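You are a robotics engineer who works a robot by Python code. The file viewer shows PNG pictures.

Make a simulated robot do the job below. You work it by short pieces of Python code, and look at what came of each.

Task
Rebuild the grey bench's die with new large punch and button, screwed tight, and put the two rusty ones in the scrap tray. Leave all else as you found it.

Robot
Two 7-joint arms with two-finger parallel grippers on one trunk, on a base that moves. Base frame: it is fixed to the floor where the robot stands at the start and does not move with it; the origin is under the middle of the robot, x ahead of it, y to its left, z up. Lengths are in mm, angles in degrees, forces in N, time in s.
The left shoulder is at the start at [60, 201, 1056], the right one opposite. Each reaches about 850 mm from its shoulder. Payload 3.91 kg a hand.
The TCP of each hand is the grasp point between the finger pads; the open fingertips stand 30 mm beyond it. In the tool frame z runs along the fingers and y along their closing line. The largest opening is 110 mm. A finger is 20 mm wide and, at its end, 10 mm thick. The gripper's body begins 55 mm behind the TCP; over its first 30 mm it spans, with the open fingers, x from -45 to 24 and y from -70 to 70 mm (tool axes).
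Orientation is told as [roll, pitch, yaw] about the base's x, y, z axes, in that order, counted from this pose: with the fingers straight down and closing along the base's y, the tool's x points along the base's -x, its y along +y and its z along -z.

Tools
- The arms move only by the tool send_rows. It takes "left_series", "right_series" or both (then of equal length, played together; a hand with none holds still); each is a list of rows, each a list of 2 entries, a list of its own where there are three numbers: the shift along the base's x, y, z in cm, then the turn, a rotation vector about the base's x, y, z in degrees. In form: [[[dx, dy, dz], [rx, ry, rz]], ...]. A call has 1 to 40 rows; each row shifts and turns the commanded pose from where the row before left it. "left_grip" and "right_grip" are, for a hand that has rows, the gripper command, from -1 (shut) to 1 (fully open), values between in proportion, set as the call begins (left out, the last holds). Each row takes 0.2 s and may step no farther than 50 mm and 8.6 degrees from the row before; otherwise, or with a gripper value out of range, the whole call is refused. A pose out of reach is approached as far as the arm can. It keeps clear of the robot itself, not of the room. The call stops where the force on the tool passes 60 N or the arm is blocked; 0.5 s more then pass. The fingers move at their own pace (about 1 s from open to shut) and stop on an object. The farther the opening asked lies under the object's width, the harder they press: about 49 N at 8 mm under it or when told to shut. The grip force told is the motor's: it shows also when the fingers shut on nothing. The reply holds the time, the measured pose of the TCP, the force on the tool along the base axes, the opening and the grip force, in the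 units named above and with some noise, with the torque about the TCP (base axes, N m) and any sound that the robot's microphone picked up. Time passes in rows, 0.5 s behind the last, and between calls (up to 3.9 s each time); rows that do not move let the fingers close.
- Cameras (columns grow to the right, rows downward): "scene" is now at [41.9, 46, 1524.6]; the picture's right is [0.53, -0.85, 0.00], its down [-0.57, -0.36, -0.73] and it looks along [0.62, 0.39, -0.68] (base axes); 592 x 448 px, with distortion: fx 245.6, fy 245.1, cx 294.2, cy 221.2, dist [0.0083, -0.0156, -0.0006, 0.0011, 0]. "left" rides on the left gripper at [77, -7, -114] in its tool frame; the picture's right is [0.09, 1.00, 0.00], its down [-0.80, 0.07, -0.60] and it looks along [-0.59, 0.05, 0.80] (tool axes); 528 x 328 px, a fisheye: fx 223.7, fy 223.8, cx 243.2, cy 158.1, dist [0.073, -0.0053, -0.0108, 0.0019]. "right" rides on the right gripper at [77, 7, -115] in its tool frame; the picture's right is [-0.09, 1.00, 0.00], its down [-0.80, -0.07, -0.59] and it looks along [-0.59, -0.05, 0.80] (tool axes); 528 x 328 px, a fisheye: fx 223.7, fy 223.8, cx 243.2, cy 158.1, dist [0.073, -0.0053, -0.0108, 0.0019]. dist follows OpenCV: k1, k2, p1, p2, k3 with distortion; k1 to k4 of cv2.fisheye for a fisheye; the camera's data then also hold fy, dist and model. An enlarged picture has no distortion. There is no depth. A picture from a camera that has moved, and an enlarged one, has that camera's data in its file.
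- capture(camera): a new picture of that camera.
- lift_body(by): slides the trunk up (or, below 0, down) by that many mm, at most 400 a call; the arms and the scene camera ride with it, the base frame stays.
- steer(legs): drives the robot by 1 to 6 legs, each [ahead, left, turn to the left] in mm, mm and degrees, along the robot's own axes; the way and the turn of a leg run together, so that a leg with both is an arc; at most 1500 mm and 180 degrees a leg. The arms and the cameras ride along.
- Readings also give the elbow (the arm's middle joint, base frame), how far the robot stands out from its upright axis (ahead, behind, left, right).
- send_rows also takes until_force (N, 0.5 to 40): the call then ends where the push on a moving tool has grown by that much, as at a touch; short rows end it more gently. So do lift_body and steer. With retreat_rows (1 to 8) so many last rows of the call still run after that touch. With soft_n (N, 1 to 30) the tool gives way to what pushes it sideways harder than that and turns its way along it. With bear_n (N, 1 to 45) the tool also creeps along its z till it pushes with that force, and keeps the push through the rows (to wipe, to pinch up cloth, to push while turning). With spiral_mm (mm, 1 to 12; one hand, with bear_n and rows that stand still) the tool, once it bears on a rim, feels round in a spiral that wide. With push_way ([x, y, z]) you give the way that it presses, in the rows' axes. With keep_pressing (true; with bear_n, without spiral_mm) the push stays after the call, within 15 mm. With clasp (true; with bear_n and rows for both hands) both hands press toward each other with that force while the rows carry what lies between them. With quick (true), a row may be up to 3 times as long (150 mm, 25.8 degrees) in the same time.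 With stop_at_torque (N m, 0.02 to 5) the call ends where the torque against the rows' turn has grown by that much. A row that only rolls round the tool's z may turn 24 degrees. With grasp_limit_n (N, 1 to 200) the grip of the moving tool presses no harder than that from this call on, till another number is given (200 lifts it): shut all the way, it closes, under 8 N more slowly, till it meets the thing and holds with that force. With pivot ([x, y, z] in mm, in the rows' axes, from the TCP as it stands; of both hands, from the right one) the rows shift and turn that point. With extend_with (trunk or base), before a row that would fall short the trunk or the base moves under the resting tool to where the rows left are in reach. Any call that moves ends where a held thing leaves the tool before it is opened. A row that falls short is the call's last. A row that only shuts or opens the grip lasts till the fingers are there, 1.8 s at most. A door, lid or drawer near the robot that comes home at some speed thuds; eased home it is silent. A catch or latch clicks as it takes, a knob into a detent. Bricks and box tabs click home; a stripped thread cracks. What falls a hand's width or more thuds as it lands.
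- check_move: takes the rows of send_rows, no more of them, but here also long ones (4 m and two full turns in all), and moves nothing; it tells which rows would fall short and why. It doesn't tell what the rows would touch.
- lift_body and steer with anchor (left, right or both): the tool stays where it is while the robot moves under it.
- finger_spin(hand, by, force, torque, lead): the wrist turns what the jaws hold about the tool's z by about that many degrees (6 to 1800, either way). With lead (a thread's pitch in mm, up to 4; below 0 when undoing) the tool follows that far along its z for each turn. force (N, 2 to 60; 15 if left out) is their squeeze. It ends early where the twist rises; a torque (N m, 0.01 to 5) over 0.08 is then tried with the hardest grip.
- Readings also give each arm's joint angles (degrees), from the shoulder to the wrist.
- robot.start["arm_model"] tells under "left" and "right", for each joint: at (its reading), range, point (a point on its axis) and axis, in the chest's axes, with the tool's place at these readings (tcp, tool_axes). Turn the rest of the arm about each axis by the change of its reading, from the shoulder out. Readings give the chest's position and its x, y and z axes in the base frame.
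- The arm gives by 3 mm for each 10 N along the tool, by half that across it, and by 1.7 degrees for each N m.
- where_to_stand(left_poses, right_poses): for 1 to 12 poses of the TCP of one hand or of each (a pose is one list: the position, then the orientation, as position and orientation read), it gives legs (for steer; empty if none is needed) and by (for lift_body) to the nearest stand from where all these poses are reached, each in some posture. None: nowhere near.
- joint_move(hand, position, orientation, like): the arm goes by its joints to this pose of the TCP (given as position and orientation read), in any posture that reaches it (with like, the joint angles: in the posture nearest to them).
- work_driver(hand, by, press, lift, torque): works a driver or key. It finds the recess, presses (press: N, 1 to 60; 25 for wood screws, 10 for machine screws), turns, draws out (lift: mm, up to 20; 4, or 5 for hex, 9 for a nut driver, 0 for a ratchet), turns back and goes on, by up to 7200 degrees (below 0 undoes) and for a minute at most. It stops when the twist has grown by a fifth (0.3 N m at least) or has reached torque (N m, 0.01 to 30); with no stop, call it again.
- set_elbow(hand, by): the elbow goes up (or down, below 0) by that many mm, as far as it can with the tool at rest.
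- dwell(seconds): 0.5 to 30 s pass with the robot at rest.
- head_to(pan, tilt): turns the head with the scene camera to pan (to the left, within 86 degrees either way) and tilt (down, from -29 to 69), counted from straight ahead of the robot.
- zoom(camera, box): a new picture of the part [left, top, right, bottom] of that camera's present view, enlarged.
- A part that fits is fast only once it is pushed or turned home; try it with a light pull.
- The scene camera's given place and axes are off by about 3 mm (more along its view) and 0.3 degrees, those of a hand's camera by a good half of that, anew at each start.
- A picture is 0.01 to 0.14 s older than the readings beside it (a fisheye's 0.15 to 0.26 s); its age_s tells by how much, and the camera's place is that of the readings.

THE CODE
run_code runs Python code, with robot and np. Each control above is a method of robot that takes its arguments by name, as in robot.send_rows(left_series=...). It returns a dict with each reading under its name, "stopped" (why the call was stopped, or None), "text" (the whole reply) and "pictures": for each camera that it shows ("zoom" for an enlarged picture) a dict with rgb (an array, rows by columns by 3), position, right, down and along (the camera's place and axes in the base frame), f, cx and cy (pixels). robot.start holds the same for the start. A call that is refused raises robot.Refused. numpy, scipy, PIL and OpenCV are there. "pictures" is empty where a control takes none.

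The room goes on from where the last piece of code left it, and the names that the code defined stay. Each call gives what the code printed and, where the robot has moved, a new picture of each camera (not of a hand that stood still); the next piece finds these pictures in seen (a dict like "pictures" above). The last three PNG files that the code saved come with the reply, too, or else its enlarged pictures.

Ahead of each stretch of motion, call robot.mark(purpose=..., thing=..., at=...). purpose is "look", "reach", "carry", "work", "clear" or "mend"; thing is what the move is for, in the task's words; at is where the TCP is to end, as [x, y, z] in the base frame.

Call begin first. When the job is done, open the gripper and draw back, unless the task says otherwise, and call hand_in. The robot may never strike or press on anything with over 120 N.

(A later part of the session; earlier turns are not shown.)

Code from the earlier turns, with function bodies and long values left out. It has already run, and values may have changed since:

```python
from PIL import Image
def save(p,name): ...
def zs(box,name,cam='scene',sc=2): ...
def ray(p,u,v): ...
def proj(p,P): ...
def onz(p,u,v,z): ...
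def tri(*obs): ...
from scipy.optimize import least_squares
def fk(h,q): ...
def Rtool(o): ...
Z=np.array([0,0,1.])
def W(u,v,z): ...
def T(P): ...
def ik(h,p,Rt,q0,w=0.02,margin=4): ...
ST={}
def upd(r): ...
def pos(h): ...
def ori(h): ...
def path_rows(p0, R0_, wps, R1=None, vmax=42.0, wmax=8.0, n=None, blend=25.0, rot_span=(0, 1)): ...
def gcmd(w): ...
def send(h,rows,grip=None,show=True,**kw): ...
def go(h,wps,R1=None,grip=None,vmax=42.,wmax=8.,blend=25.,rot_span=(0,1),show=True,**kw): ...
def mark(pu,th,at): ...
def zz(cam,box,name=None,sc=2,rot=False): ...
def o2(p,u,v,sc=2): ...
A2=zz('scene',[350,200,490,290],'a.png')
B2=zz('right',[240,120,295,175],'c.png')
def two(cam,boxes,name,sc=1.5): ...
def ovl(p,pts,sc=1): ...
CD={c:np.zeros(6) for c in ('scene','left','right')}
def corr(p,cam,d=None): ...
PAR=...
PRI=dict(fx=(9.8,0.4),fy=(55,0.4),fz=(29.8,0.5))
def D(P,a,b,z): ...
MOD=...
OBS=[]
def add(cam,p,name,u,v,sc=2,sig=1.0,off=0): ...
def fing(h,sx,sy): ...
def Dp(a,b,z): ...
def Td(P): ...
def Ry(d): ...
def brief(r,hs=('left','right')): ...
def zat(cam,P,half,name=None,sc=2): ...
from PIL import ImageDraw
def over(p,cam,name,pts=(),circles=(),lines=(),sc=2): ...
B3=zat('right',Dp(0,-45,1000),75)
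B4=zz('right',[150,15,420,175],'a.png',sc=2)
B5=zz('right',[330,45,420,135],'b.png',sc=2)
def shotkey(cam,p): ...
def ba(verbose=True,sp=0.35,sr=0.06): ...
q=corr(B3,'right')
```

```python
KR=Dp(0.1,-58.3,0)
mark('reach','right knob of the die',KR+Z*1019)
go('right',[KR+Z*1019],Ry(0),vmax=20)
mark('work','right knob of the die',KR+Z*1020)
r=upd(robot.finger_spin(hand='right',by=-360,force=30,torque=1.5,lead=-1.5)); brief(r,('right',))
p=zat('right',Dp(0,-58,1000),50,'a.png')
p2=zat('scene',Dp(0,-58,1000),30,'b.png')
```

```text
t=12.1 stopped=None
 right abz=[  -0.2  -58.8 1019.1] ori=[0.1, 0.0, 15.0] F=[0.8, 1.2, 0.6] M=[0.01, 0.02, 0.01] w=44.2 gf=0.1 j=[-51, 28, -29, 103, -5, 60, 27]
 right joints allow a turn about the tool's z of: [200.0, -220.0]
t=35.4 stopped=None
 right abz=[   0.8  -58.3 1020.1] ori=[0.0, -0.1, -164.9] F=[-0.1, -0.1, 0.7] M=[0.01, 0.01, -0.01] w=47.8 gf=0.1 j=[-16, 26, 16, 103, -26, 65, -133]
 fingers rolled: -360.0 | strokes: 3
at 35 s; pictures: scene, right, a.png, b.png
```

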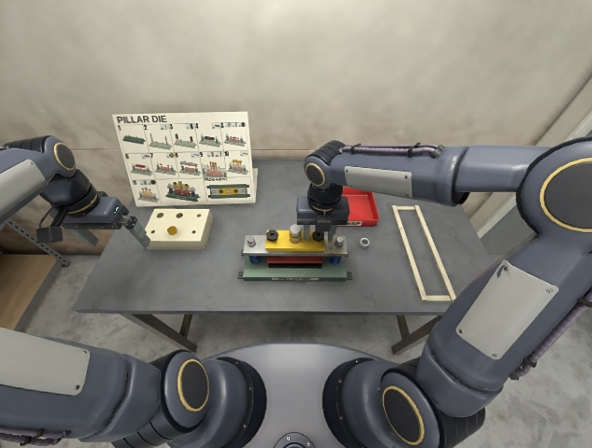

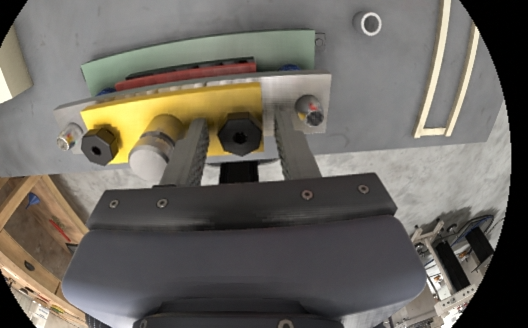

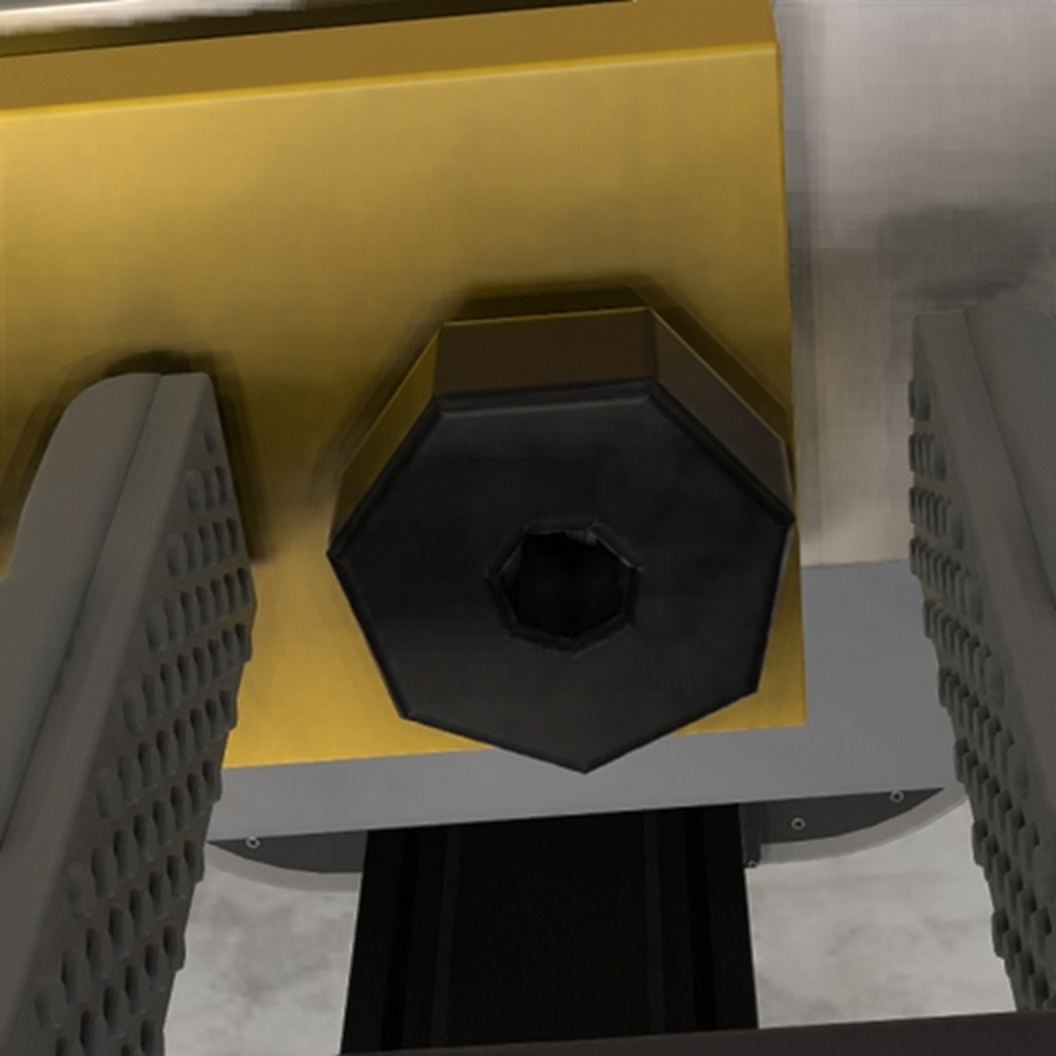

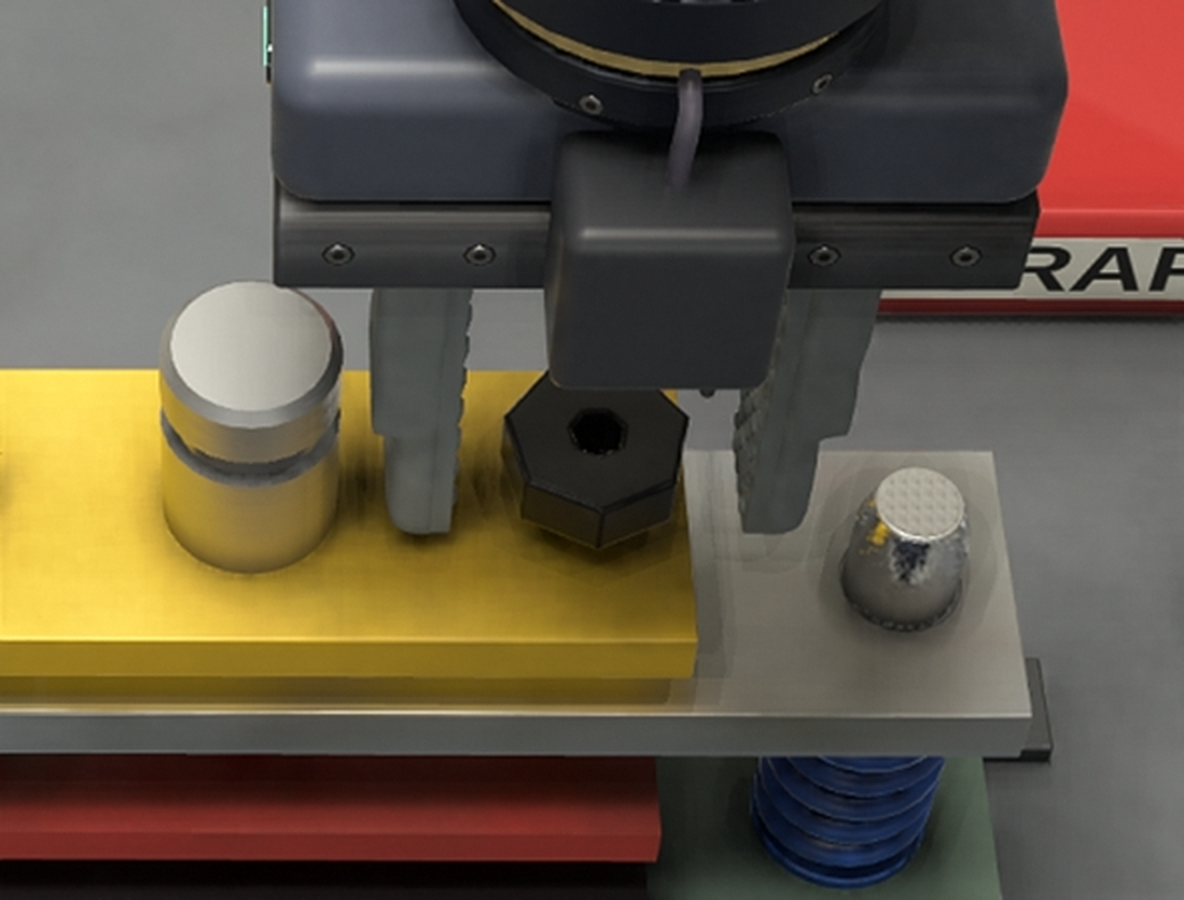

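```python
B6=p; A4=p2
B7=zz('right',[50,20,200,190],'a.png')
B8=zz('right',[230,15,350,145],'b.png')
```

```text
at 35 s; pictures: a.png, b.png
```

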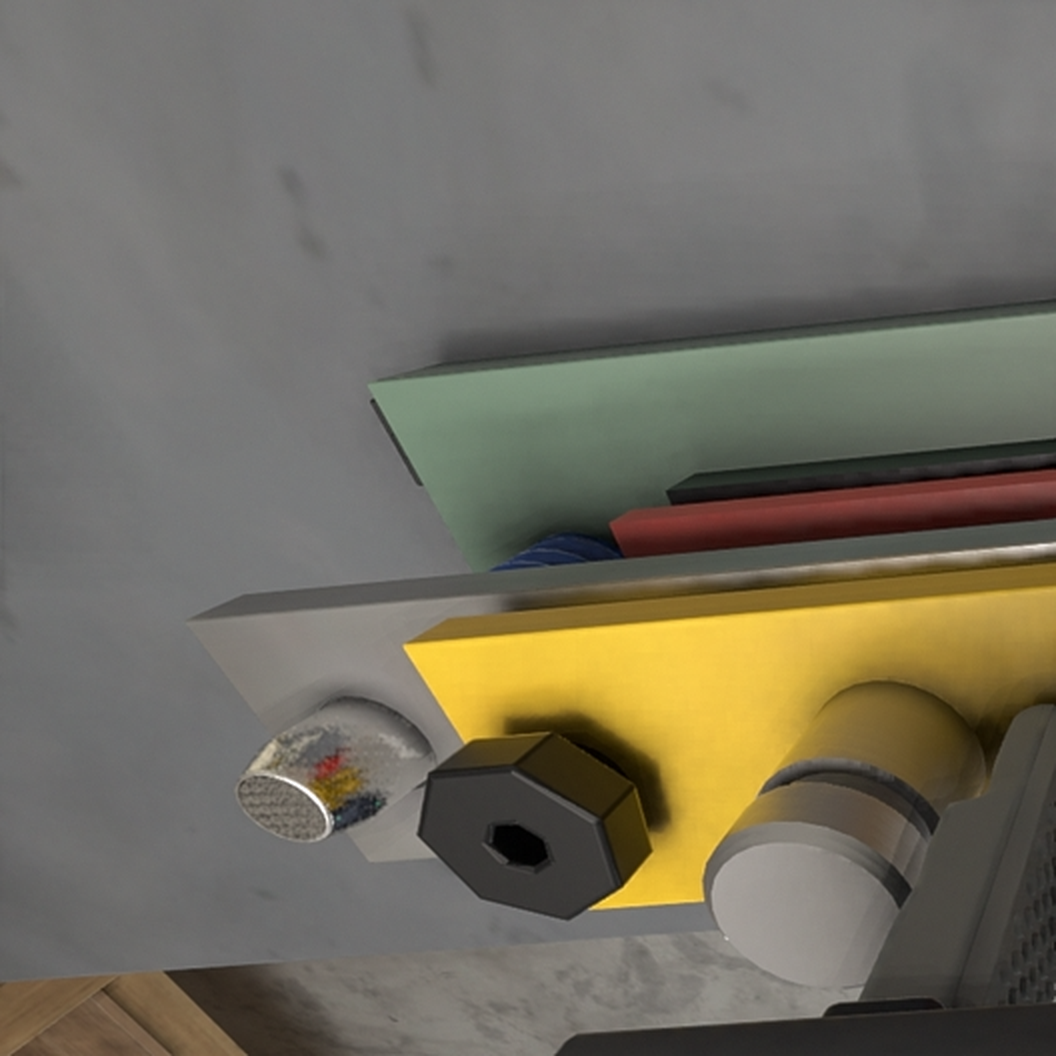

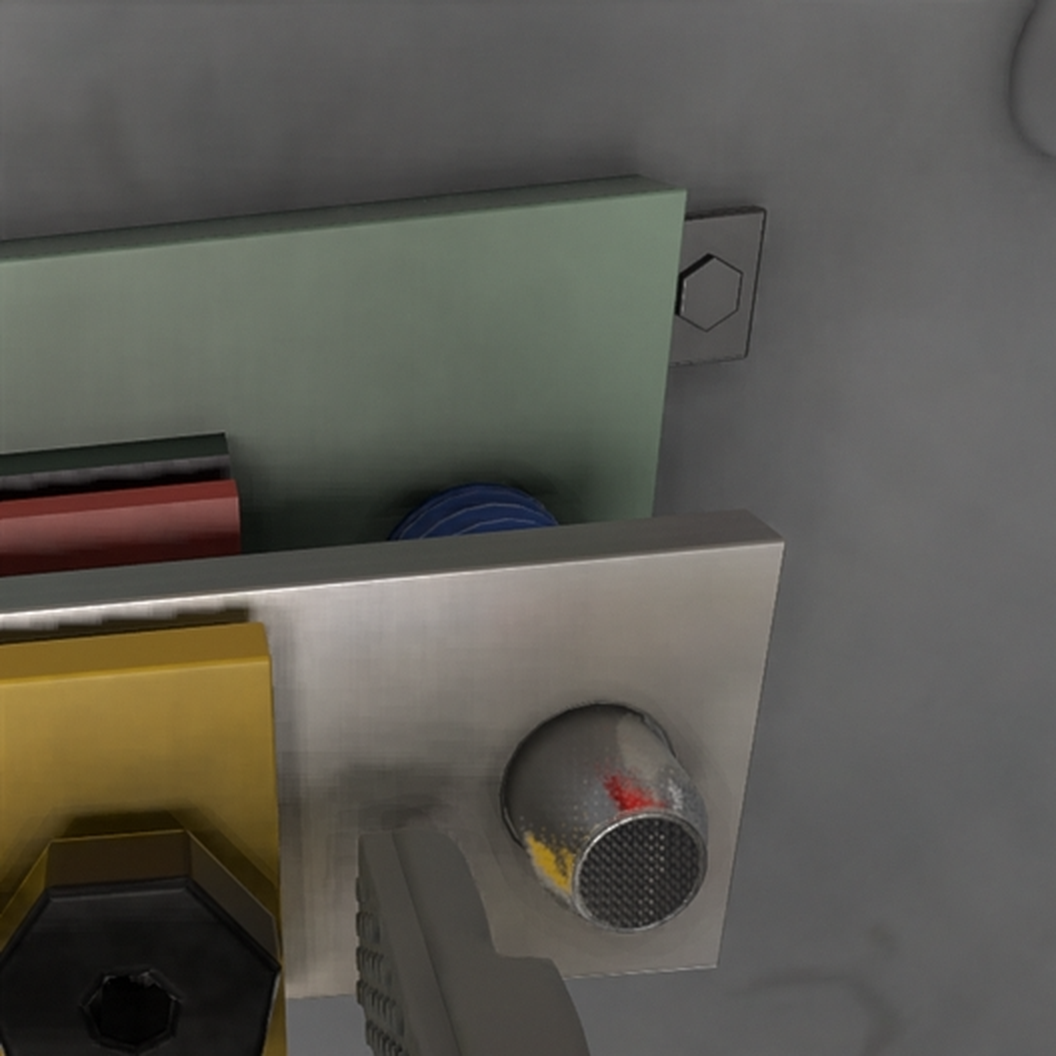

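```python
for n,u,v in [('yel_top_BR',777,44),('yel_top_FR',806,722)]: add('right',B6,n,u,v,sig=1.5)
for n,u,v in [('base_top_BL',368,385),('grey_top_BL',187,621),('grey_bot_BL',243,595),('grey_top_FL',370,862),('yel_top_BL',403,646),('yel_bot_BL',446,620),('red_top_BL',610,524),('red_bot_BL',633,510),('blk_top_BL',667,490),('blk_bot_BL',695,474),('knobL',519,845),('pillarL',284,806)]: add('right',B7,n,u,v)
for n,u,v in [('base_top_BR',686,191),('grey_top_BR',785,543),('grey_bot_BR',744,510),('grey_top_FR',718,966),('yel_top_BR',270,657),('yel_bot_BR',262,622),('pillarR',639,870),('blk_bot_BR',225,434),('red_bot_BR',235,480)]: add('right',B8,n,u,v)
ba()
q=corr(B6,'right')
def rise(q,u,v,a,b):
    o,d=ray(q,(u+.5)/2-.5,(v+.5)/2-.5); c=Dp(a,b,0); t=((c-o)[:2]@d[:2])/(d[:2]@d[:2]); return Td(o+t*d)
print(rise(q,564,584,0,-58))
print(rise(corr(A4,'scene'),598,431,0,-58), rise(corr(A4,'scene'),250,345,0,0))
for u,v in [(436,395),(657,381),(795,523),(756,693),(584,773),(402,718),(326,555)]:
    print(Td(onz(q,(u+.5)/2-.5,(v+.5)/2-.5,1005)))
print(Td(pos('right')))
```

```text
u0=657.45(0.3), v0=-154.90(0.3), psi=0.31(0.1), Lb=144.92(0.2), Wb=54.63(0.2), z0=848.63(1.0), z1=876.54(0.8), Lk=75.14(0.1), Wk=27.72(0.1), z2=892.10(0.9), z3=908.17(0.8), z4=917.86(0.8), Lg=134.96(0.2), z5=946.99(0.8), z6=960.26(0.8), z7=972.85(0.8), z8=984.15(0.7), dk=58.02(0.2), z9=1004.18(0.7), dp=115.16(0.2), z10=984.24(0.8), z11=1028.93(0.8), fx=9.70(0.1), fy=55.35(0.2), fz=29.75(0.5)
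scene [-0.46, 0.71, 1.08, -0.03, -0.12, -0.23]
left [0.7, 1.0, 2.92, -0.05, 0.14, -0.05]
right [2.95, -1.07, -1.52, -0.06, -0.07, 0.12]
 shot left [452.2, 362.6, 1181.0] [0.03, 0.04, 0.05, -0.0, 0.01, -0.0]
 shot right [566.4, -265.1, 1237.4] [0.14, -0.06, 0.14, 0.01, -0.02, 0.0]
 shot right [615.9, -54.2, 1184.1] [0.6, -0.05, -0.02, -0.01, 0.04, 0.04]
 shot right [766.8, -25.7, 1134.2] [-0.83, 0.07, -0.15, -0.0, -0.02, -0.03]
 shot scene [334.6, -73.9, 1512.0] [-0.01, 0.01, 0.01, -0.0, -0.0, -0.01]
rms 0.6204820240937037
   left grey_bot_FL [-1.9  0. ]
   scene blk_top_FL [0.  1.9]
   scene blk_top_FR [0.3 2. ]
   left blk_bot_FR [ 3.4 -0.3]
[  -0.1  -59.2 1005.2]
[  -0.1  -58.4 1005.9] [  -0.    -0.1 1029.7]
[  14.4  -52.5 1005. ]
[  14.1  -66.5 1005. ]
[   3.   -74.8 1005. ]
[ -10.3  -71.6 1005. ]
[ -16.   -59.1 1005. ]
[ -10.1  -46.9 1005. ]
[   3.4  -43.7 1005. ]
[   1.   -57.9 1020.1]
at 35 s; pictures: none, as the robot has not moved
```

```python
import time
mark('work','right knob of the die',KR+Z*1026)
t0=time.time()
r=upd(robot.finger_spin(hand='right',by=-1800,force=20,lead=-1.25)); brief(r,('right',)); print(time.time()-t0)
p=zat('right',Dp(0,-58,1005),50,'a.png')
p2=zat('scene',Dp(0,-58,1000),30,'b.png')
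```

```text
t=107.0 stopped=None
 right abz=[   0.   -58.4 1023.5] ori=[0.2, 0.2, -114.5] F=[-0.1, -0.9, -0.3] M=[0.01, 0.01, 0.0] w=48.1 gf=0.1 j=[4, 31, 45, 103, -39, 72, -172]
 fingers rolled: -950.0 | strokes: 6
80.82631468772888
at 107 s; pictures: scene, right, a.png, b.png
```

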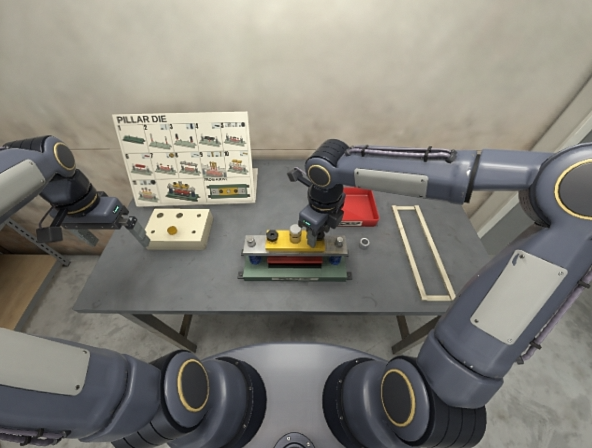

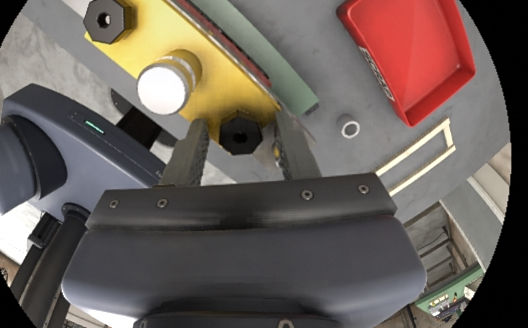

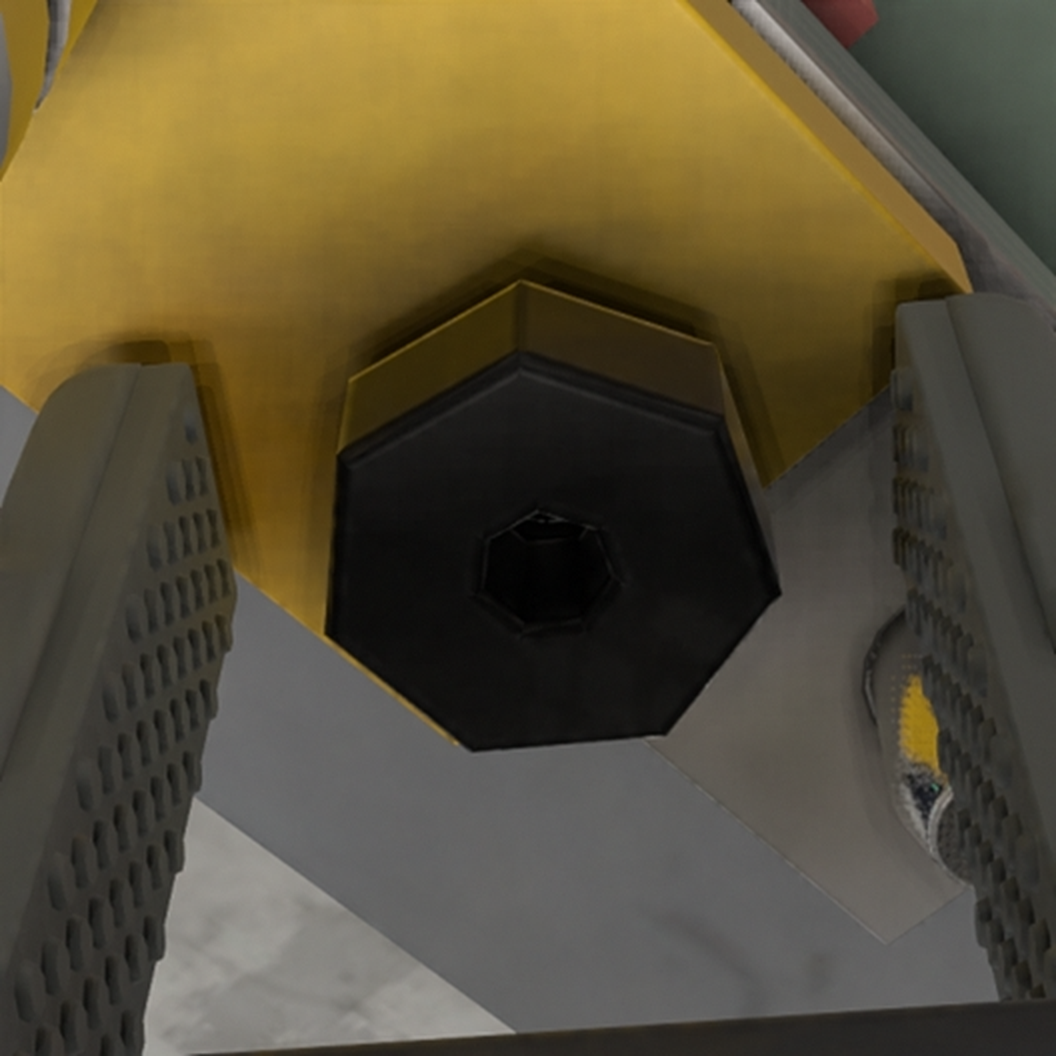

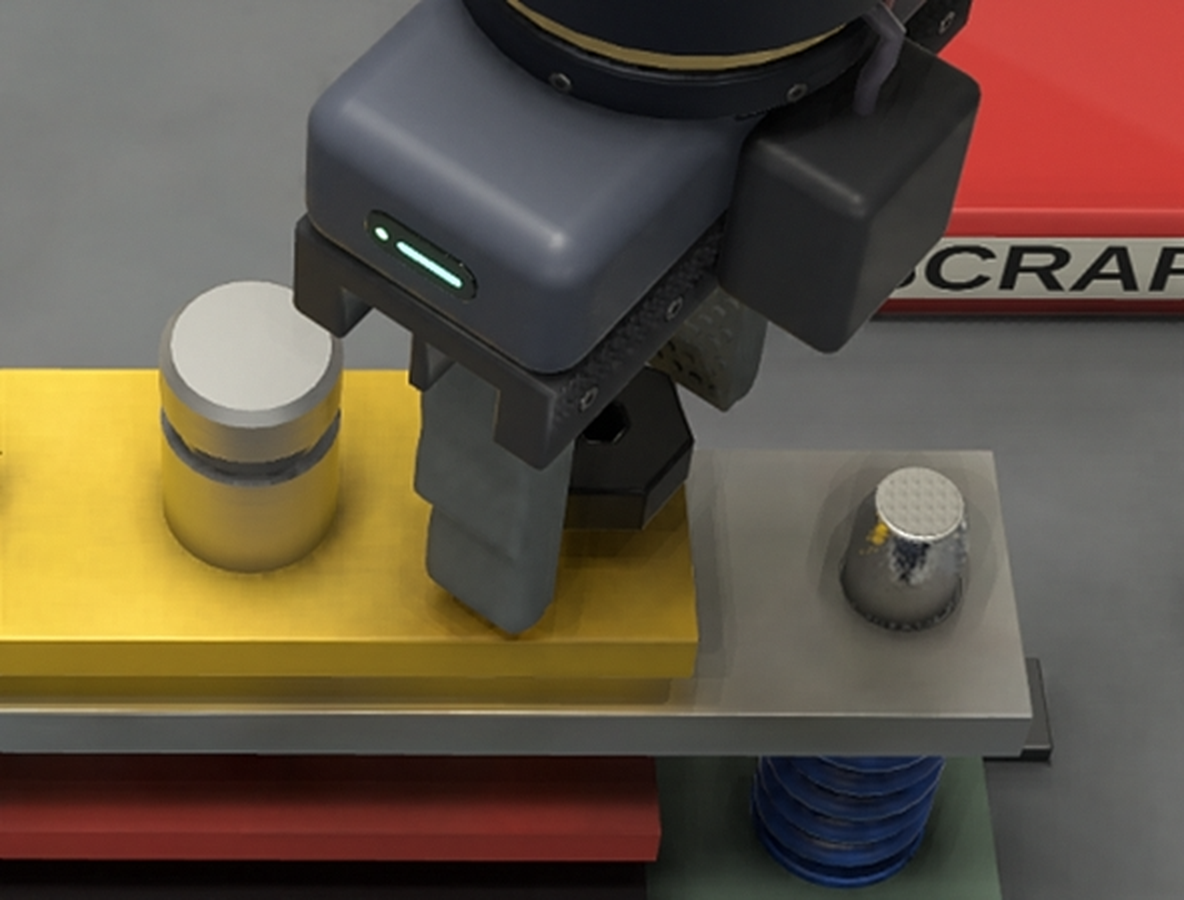

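```python
print(rise(corr(p,'right'),548,573,0,-58))
mark('work','right knob of the die',KR+Z*1028)
r=upd(robot.finger_spin(hand='right',by=-1800,force=20,lead=-1.25)); brief(r,('right',))
p=zat('right',Dp(0,-58,1008),50,'a.png')
```

```text
[   0.8  -58.8 1009.1]
t=124.0 stopped=it has come off its thread and is still held
 right abz=[   0.3  -58.2 1030. ] ori=[0.1, 0.1, -114.2] F=[-0.6, -0.2, 0.0] M=[-0.01, -0.02, 0.01] w=31.3 gf=17.8 j=[4, 31, 46, 102, -39, 73, -173]
 fingers rolled: -180.0 | strokes: 2 | stopped: it has come off its thread and is still held
at 124 s; pictures: scene, right, a.png
```

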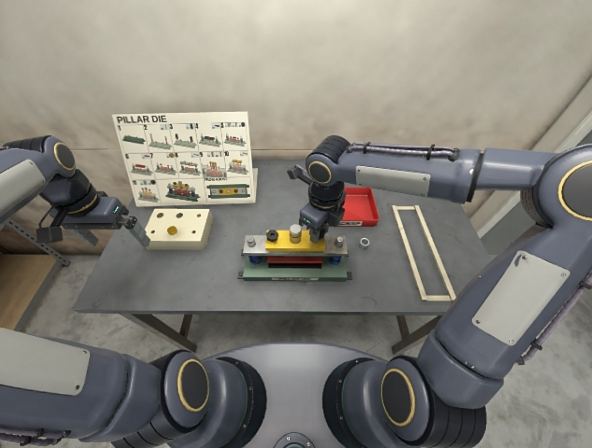

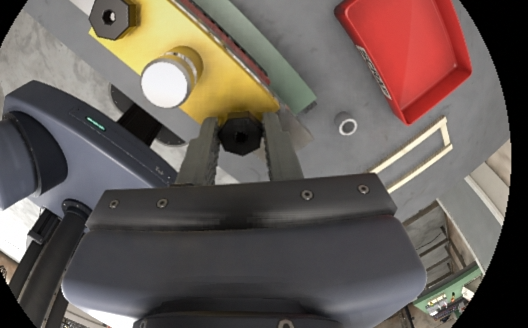

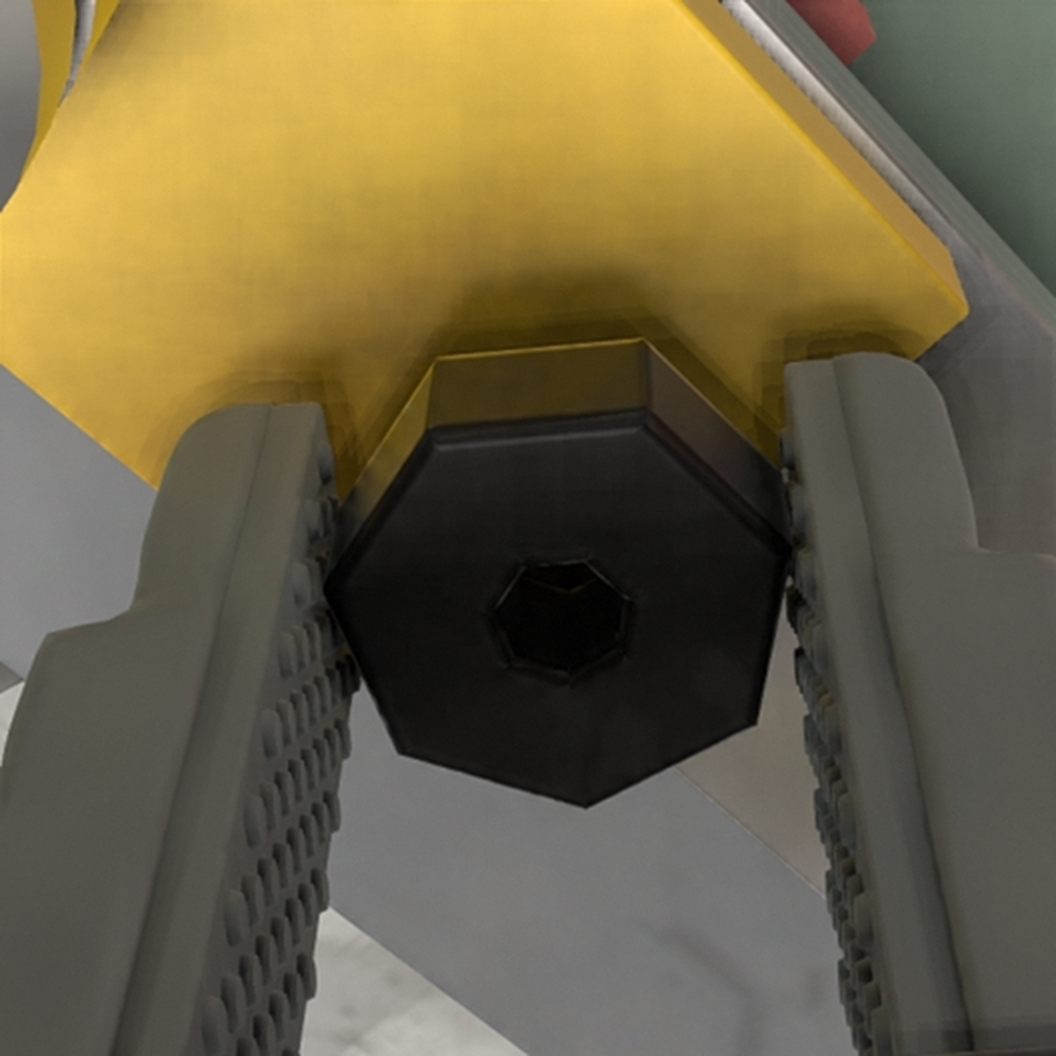

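```python
def go2(L,Rr,**kw):
    # each: dict(wps,R1,grip,vmax,blend,rot_span,delay)
    sp={'left':L,'right':Rr}; rows={}
    for h,s in sp.items():
        rows[h]=[[[0,0,0],[0,0,0]]]*s.get('delay',0)+path_rows(pos(h),ori(h),s['wps'],s.get('R1'),s.get('vmax',42.),s.get('wmax',8.),blend=s.get('blend',25.),rot_span=s.get('rot_span',(0,1)))
    n=max(len(x) for x in rows.values()); k={}
    for h,s in sp.items():
        dl=s.get('delay',0)
        if s.get('stretch',True):
            rows[h]=[[[0,0,0],[0,0,0]]]*dl+path_rows(pos(h),ori(h),s['wps'],s.get('R1'),n=n-dl,blend=s.get('blend',25.),rot_span=s.get('rot_span',(0,1)))
        else: rows[h]=rows[h]+[[[0,0,0],[0,0,0]]]*(n-len(rows[h]))
        k[h+'_series']=rows[h]
        if s.get('grip') is not None: k[h+'_grip']=gcmd(s['grip'])
    r=upd(robot.send_rows(**k,**kw)); brief(r); return r
def touch(h,dz,f=3,step=2.5,**kw):
    n=int(np.ceil(abs(dz)/step)); return send(h,[[[0,0,dz/n/10],[0,0,0]]]*n,until_force=f,**kw)
def hold(h,grip,n=1,**kw): return send(h,[[[0,0,0],[0,0,0]]]*n,grip,**kw)
print(Td(tri(o2(corr(A2,'scene'),124,420),o2(corr(B2,'right'),523,521))[0]))
PKR=Dp(-10,-240,0)
mark('carry','right knob of the die',PKR+Z*884)
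p0=pos('right')
r=go2(dict(wps=[Dp(-10,110,1085),Dp(0,58,1070)],R1=Ry(0),grip=44,delay=4),
      dict(wps=[p0+Z*40,PKR+Z*1060,PKR+Z*894],R1=Ry(90),rot_span=(0.06,0.92),blend=40))
r=touch('right',-16,f=3,step=2)
C3=zat('left',Dp(0,45,1000),75,'a.png')
```

```text
[  65.6 -215.5  873.1]
t=129.8 stopped=None
 left abz=[   0.6   57.8 1071.3] ori=[0.0, 0.4, 15.1] F=[-0.3, -0.2, -0.1] M=[0.01, -0.02, 0.01] w=43.8 gf=0.0 j=[-17, 23, 19, 97, -24, 74, 45]
 right abz=[ -11.5 -240.2  894. ] ori=[0.4, 0.2, 105.1] F=[0.7, -0.1, 0.6] M=[-0.01, -0.03, 0.03] w=30.5 gf=47.3 j=[18, 26, 17, 118, -42, 43, -59]
 left joints allow a turn about the tool's z of: [250.0, -140.0] | right joints allow a turn about the tool's z of: [320.0, -130.0]
t=131.7 stopped=stopped in row 7 (right hand): the force on the tool changed by as much as was asked; the commanded pose now lies on the row's line, as far along as the tool got
 right abz=[ -10.9 -240.2  882.7] ori=[0.4, 0.1, 105.1] F=[-0.7, -0.8, 0.0] M=[0.03, -0.01, 0.03] w=30.5 gf=46.7 j=[18, 27, 16, 118, -43, 42, -58]
 right joints allow a turn about the tool's z of: [320.0, -130.0] | stopped in row 7 (right hand): the force on the tool changed by as much as was asked; the commanded pose now lies on the row's line, as far along as the tool got
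at 132 s; pictures: scene, right, left, a.png
```

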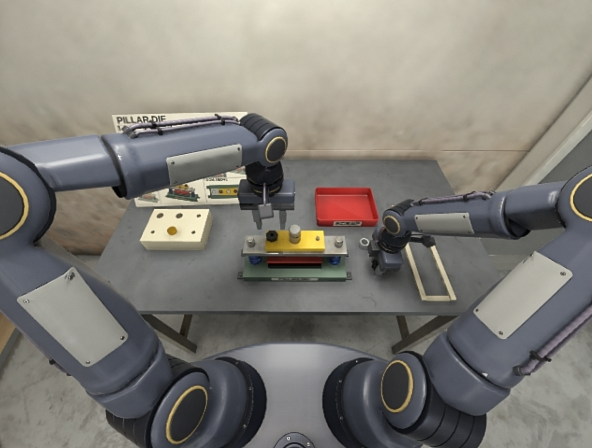

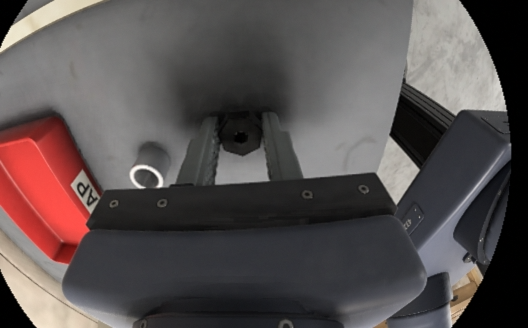

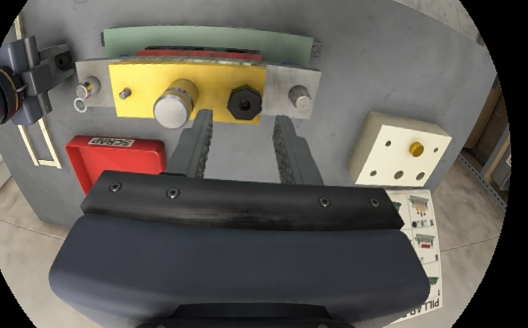

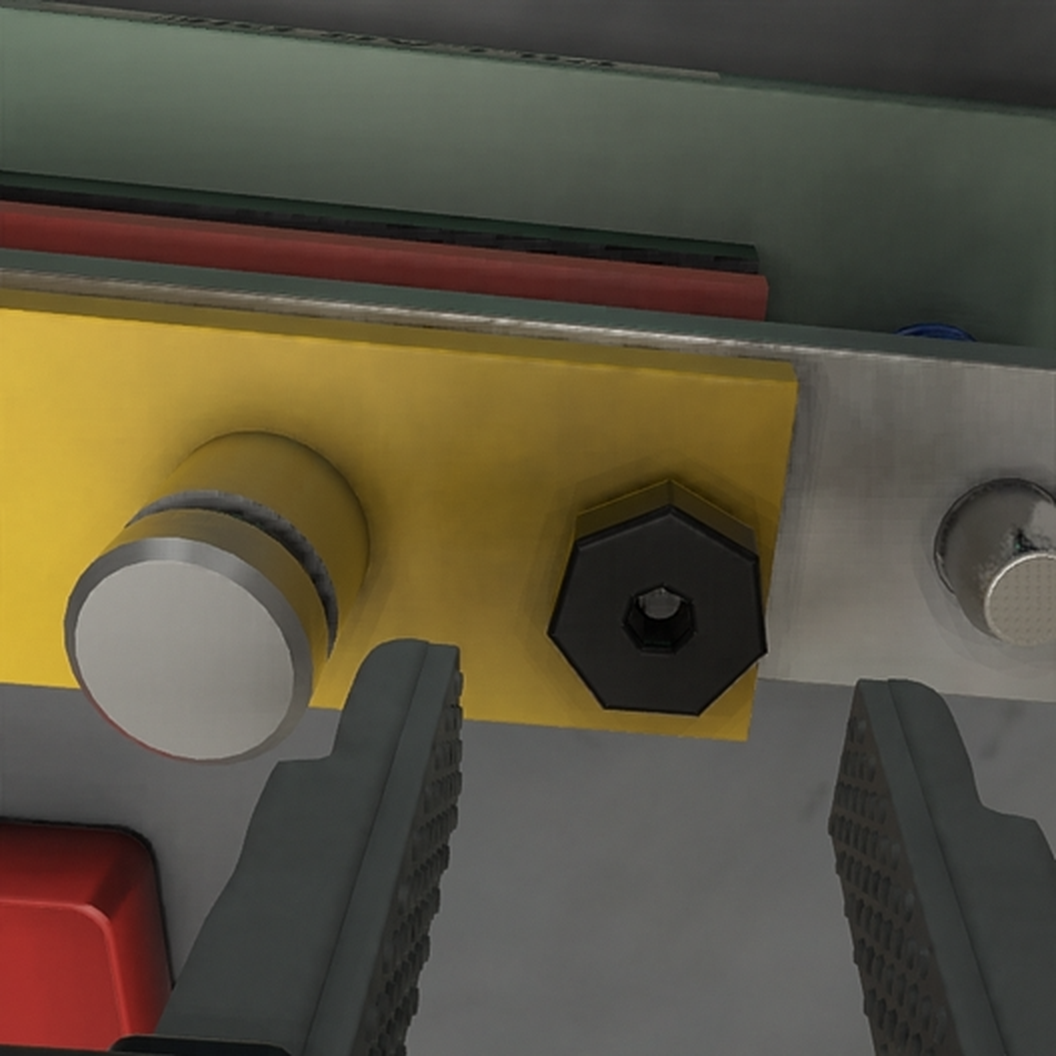

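```python
KRrest=(pos('right').copy(),ori('right').copy())
C4=zz('left',[65,20,185,130],'a.png')
C5=zz('left',[240,25,340,125],'b.png')
Bk=zat('right',pos('right')-Z*15,45,'c.png')
```

```text
at 132 s; pictures: a.png, b.png, c.png
```

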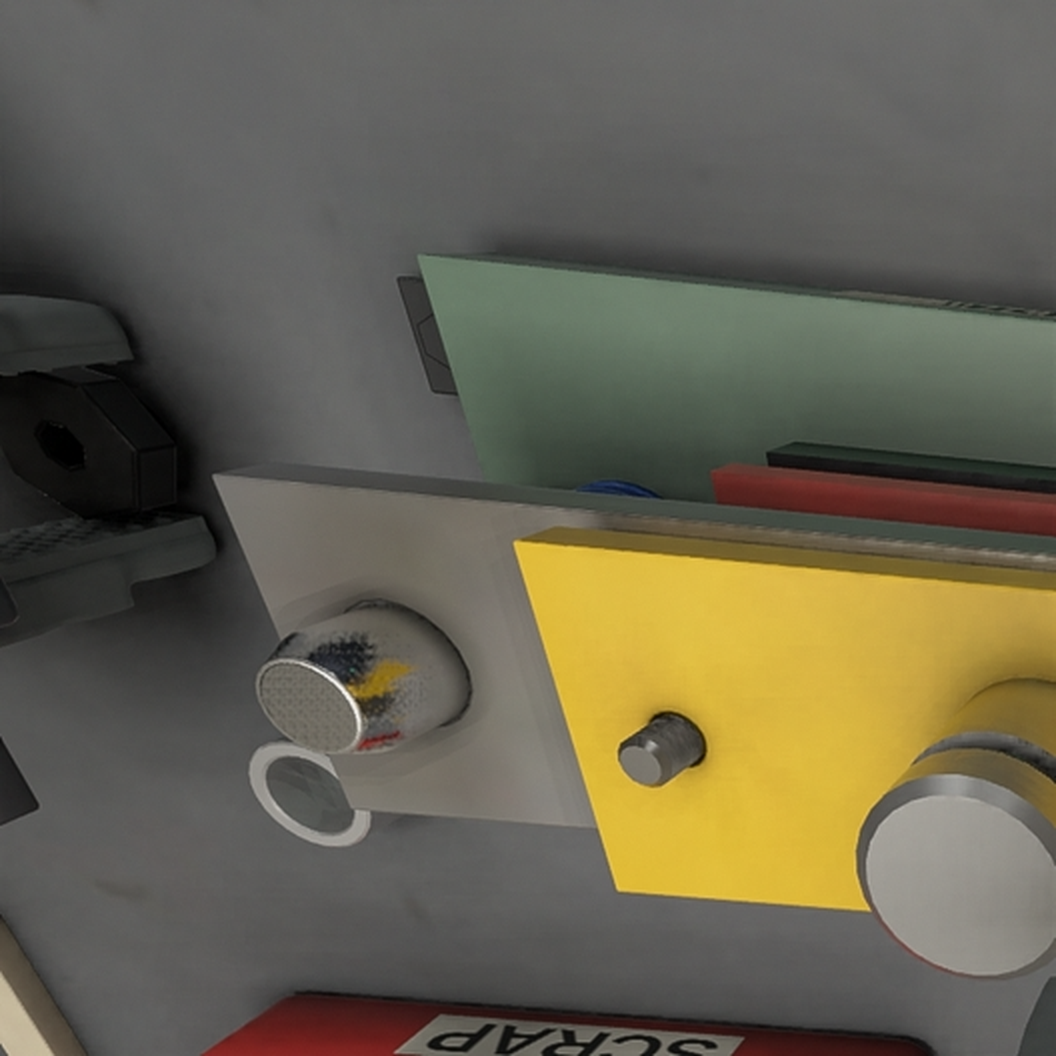

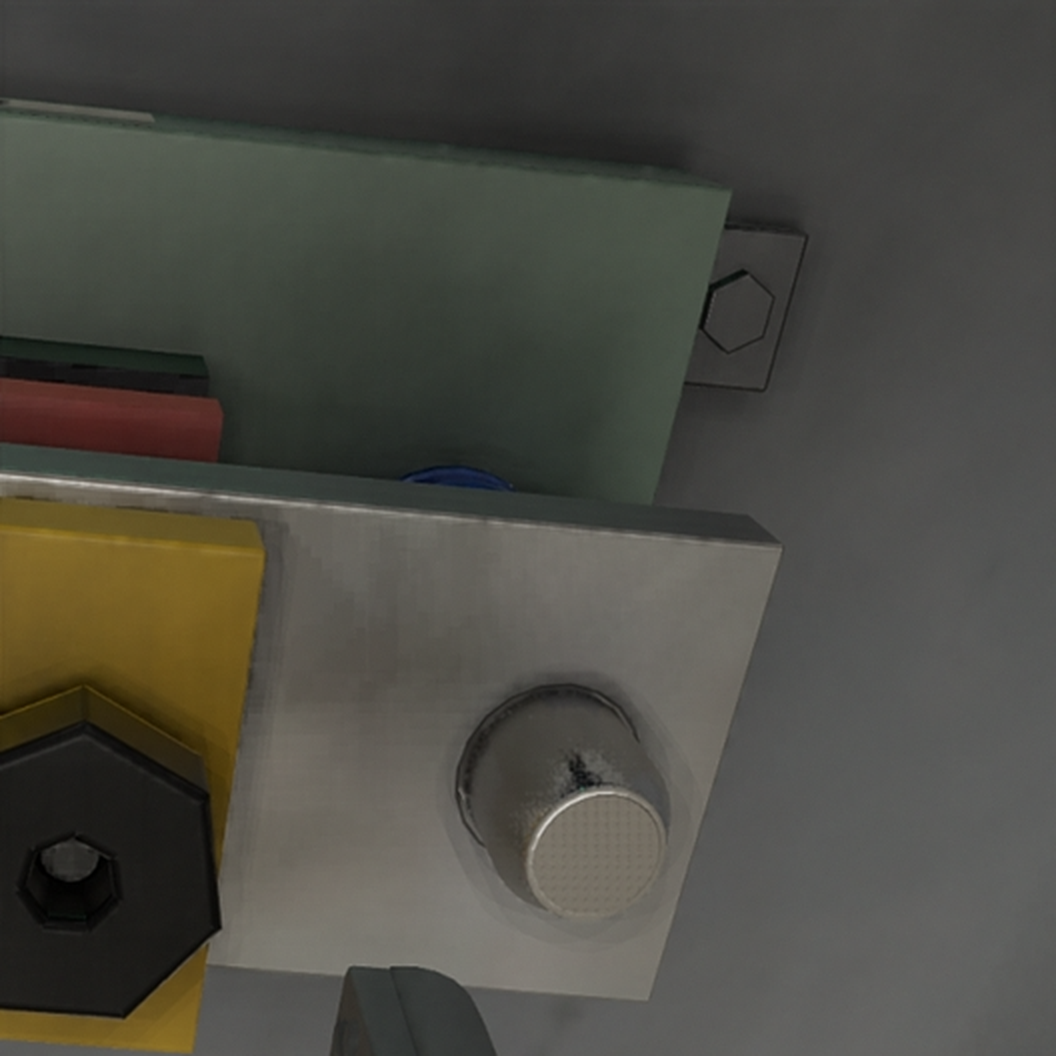

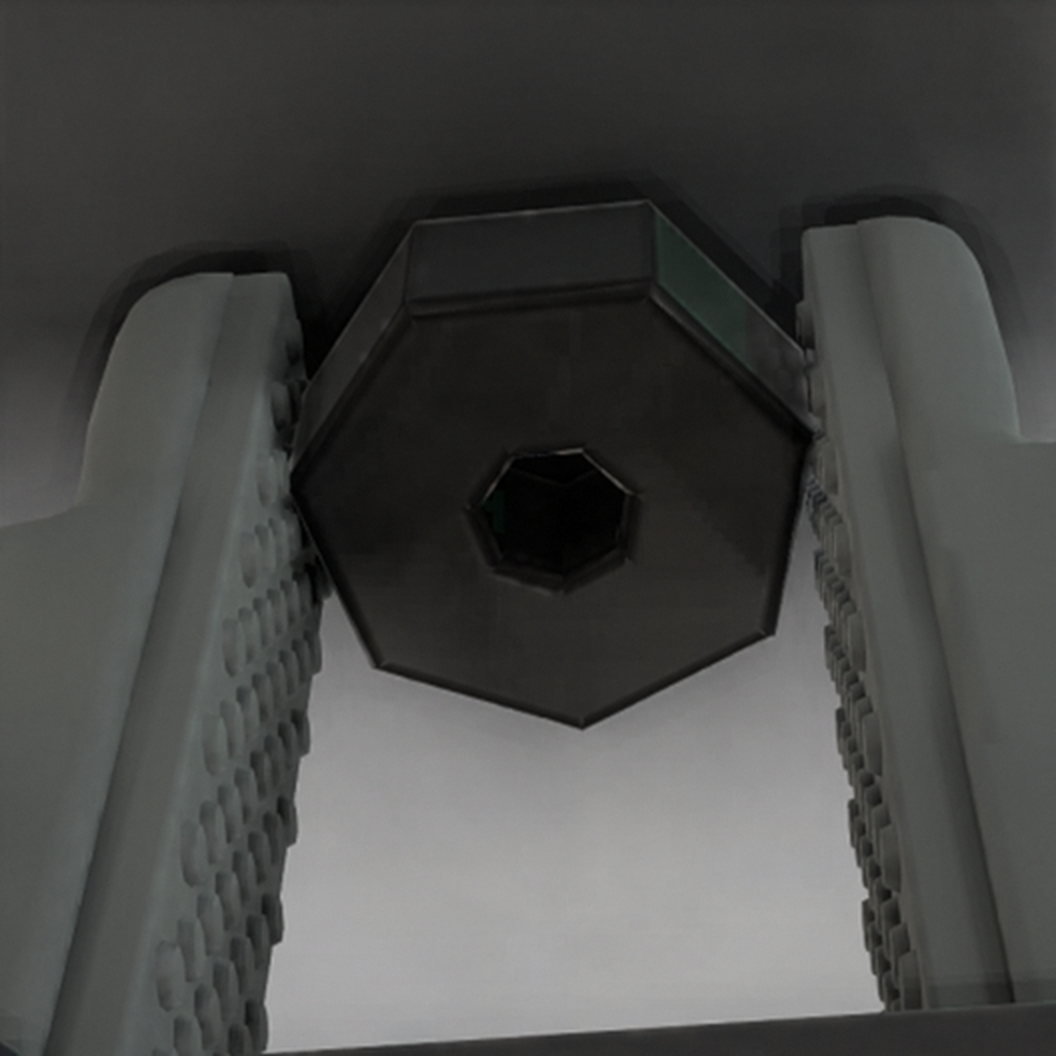

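```python
for n,u,v in [('yel_top_FL',798,381),('yel_top_BL',747,740),('knobL',660,620),('shank',185,659),('blk_bot_FL',755,245)]: add('left',C3,n,u,v)
for n,u,v in [('base_top_FR',417,255),('grey_top_FR',213,476),('yel_top_FR',514,542),('yel_bot_FR',554,527),('yel_top_BR',618,891),('pillarR',311,706),('red_top_FR',711,472),('blk_top_FR',766,452),('blk_bot_FR',795,442)]: add('left',C4,n,u,v)
for n,u,v in [('base_top_FL',732,191),('grey_top_FL',784,547),('grey_bot_FL',748,515),('grey_top_BL',649,1000),('pillarL',597,854),('knobL',71,882),('yel_top_FL',265,550)]: add('left',C5,n,u,v,sig=1.2)
PRI['z0']=(848.4,0.7)
ba()
print('stud',rise(corr(C4,'left'),641,765,0,-58))
print('knobL',Td(onz(corr(C5,'left'),35.25,440.75,PAR['z9'])), Td(pos('left')))
mark('clear','right knob of the die',PKR+Z*1000)
hold('right',46)
mark('reach','left knob of the die',Dp(0,58,1019))
r=go2(dict(wps=[Dp(0,58,1019)],R1=Ry(0),vmax=20),dict(wps=[pos('right')+Z*60,Dp(-10,-250,1040)],R1=Ry(90)))
```

```text
u0=657.50(0.2), v0=-154.61(0.3), psi=0.37(0.1), Lb=144.95(0.2), Wb=54.62(0.2), z0=848.55(0.6), z1=876.58(0.6), Lk=75.13(0.1), Wk=27.73(0.1), z2=892.07(0.7), z3=908.23(0.7), z4=917.93(0.7), Lg=134.93(0.2), z5=947.03(0.6), z6=960.39(0.6), z7=972.93(0.6), z8=984.18(0.6), dk=58.12(0.1), z9=1004.24(0.6), dp=115.23(0.2), z10=984.27(0.6), z11=1028.97(0.6), fx=9.71(0.1), fy=55.41(0.2), fz=29.80(0.4)
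scene [-1.13, 0.85, 0.95, -0.01, -0.09, -0.25]
left [-0.17, 0.15, 2.43, -0.05, 0.07, -0.0]
right [2.89, -1.13, -1.63, -0.09, -0.03, 0.09]
 shot left [452.2, 362.6, 1181.0] [0.7, 0.74, 0.35, -0.04, 0.13, -0.03]
 shot left [588.4, 47.1, 1186.3] [-0.73, -0.71, -0.29, 0.03, -0.11, 0.03]
 shot right [566.4, -265.1, 1237.4] [0.12, -0.09, 0.13, 0.0, -0.03, 0.02]
 shot right [615.9, -54.2, 1184.1] [0.81, 0.0, 0.01, -0.02, 0.05, 0.03]
 shot right [766.8, -25.7, 1134.2] [-1.16, 0.04, -0.17, 0.0, -0.02, -0.04]
 shot scene [334.6, -73.9, 1512.0] [-0.01, 0.01, 0.0, -0.0, -0.0, -0.01]
rms 0.6018877373699616
   left grey_bot_FL [-1.9 -0. ]
   right red_top_FR [ 1.8 -1. ]
   scene blk_top_FL [0.  2.1]
   scene blk_top_FR [0.2 2.1]
   left blk_bot_FR [ 3.  -0.2]
stud [  1.2 -57.2 996.2]
knobL [   0.8   59.4 1004.2] [   0.6   57.5 1071.2]
t=132.5 stopped=None
 right abz=[ -11.1 -240.1  882.9] ori=[0.4, 0.1, 105.1] F=[-0.7, 0.3, -0.3] M=[0.0, -0.04, 0.0] w=45.7 gf=0.1 j=[18, 27, 16, 118, -43, 42, -58]
 right joints allow a turn about the tool's z of: [320.0, -130.0]
t=134.3 stopped=None
 left abz=[  -0.7   56.  1019.7] ori=[-0.1, -0.1, 15.1] F=[0.3, -0.7, -0.2] M=[-0.01, 0.0, 0.0] w=43.8 gf=0.0 j=[-16, 26, 17, 103, -27, 64, 47]
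 right abz=[  -8.8 -250.1 1039.1] ori=[-0.2, 0.0, 104.9] F=[0.9, 0.8, -0.7] M=[0.0, 0.02, 0.01] w=45.7 gf=0.0 j=[18, 9, 24, 108, -25, 67, -73]
 left joints allow a turn about the tool's z of: [250.0, -200.0] | right joints allow a turn about the tool's z of: [250.0, -100.0]
at 134 s; pictures: scene, right, left
```

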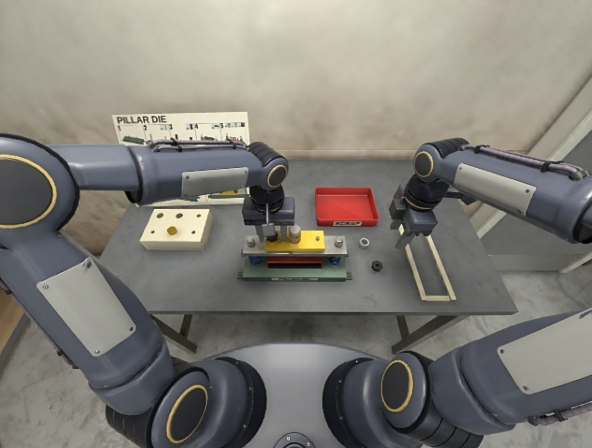

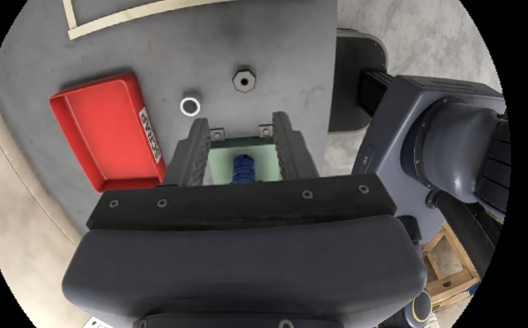

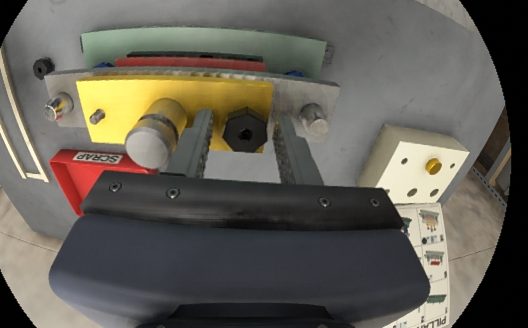

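```python
C6=zat('left',Dp(0,58,1000),50)
over(C6,'left','a.png',pts=[Dp(0,58.1,PAR['z9']),MOD['yel_top_FL'](PAR),MOD['yel_top_BL'](PAR)])
print(Td(pos('left')), ST['chest position'],ST['chest axes'], ori('left').T@(C6['position']-pos('left')))
```

```text
[  -0.7   56.  1019.7] [291.7, -85.5, 1057.1] [[0.9655, 0.2603, -0.0015], [-0.2603, 0.9655, 0.0004], [0.0016, 0.0, 1.0]] [  75.9   -6.1 -113.7]
at 134 s; pictures: a.png
```

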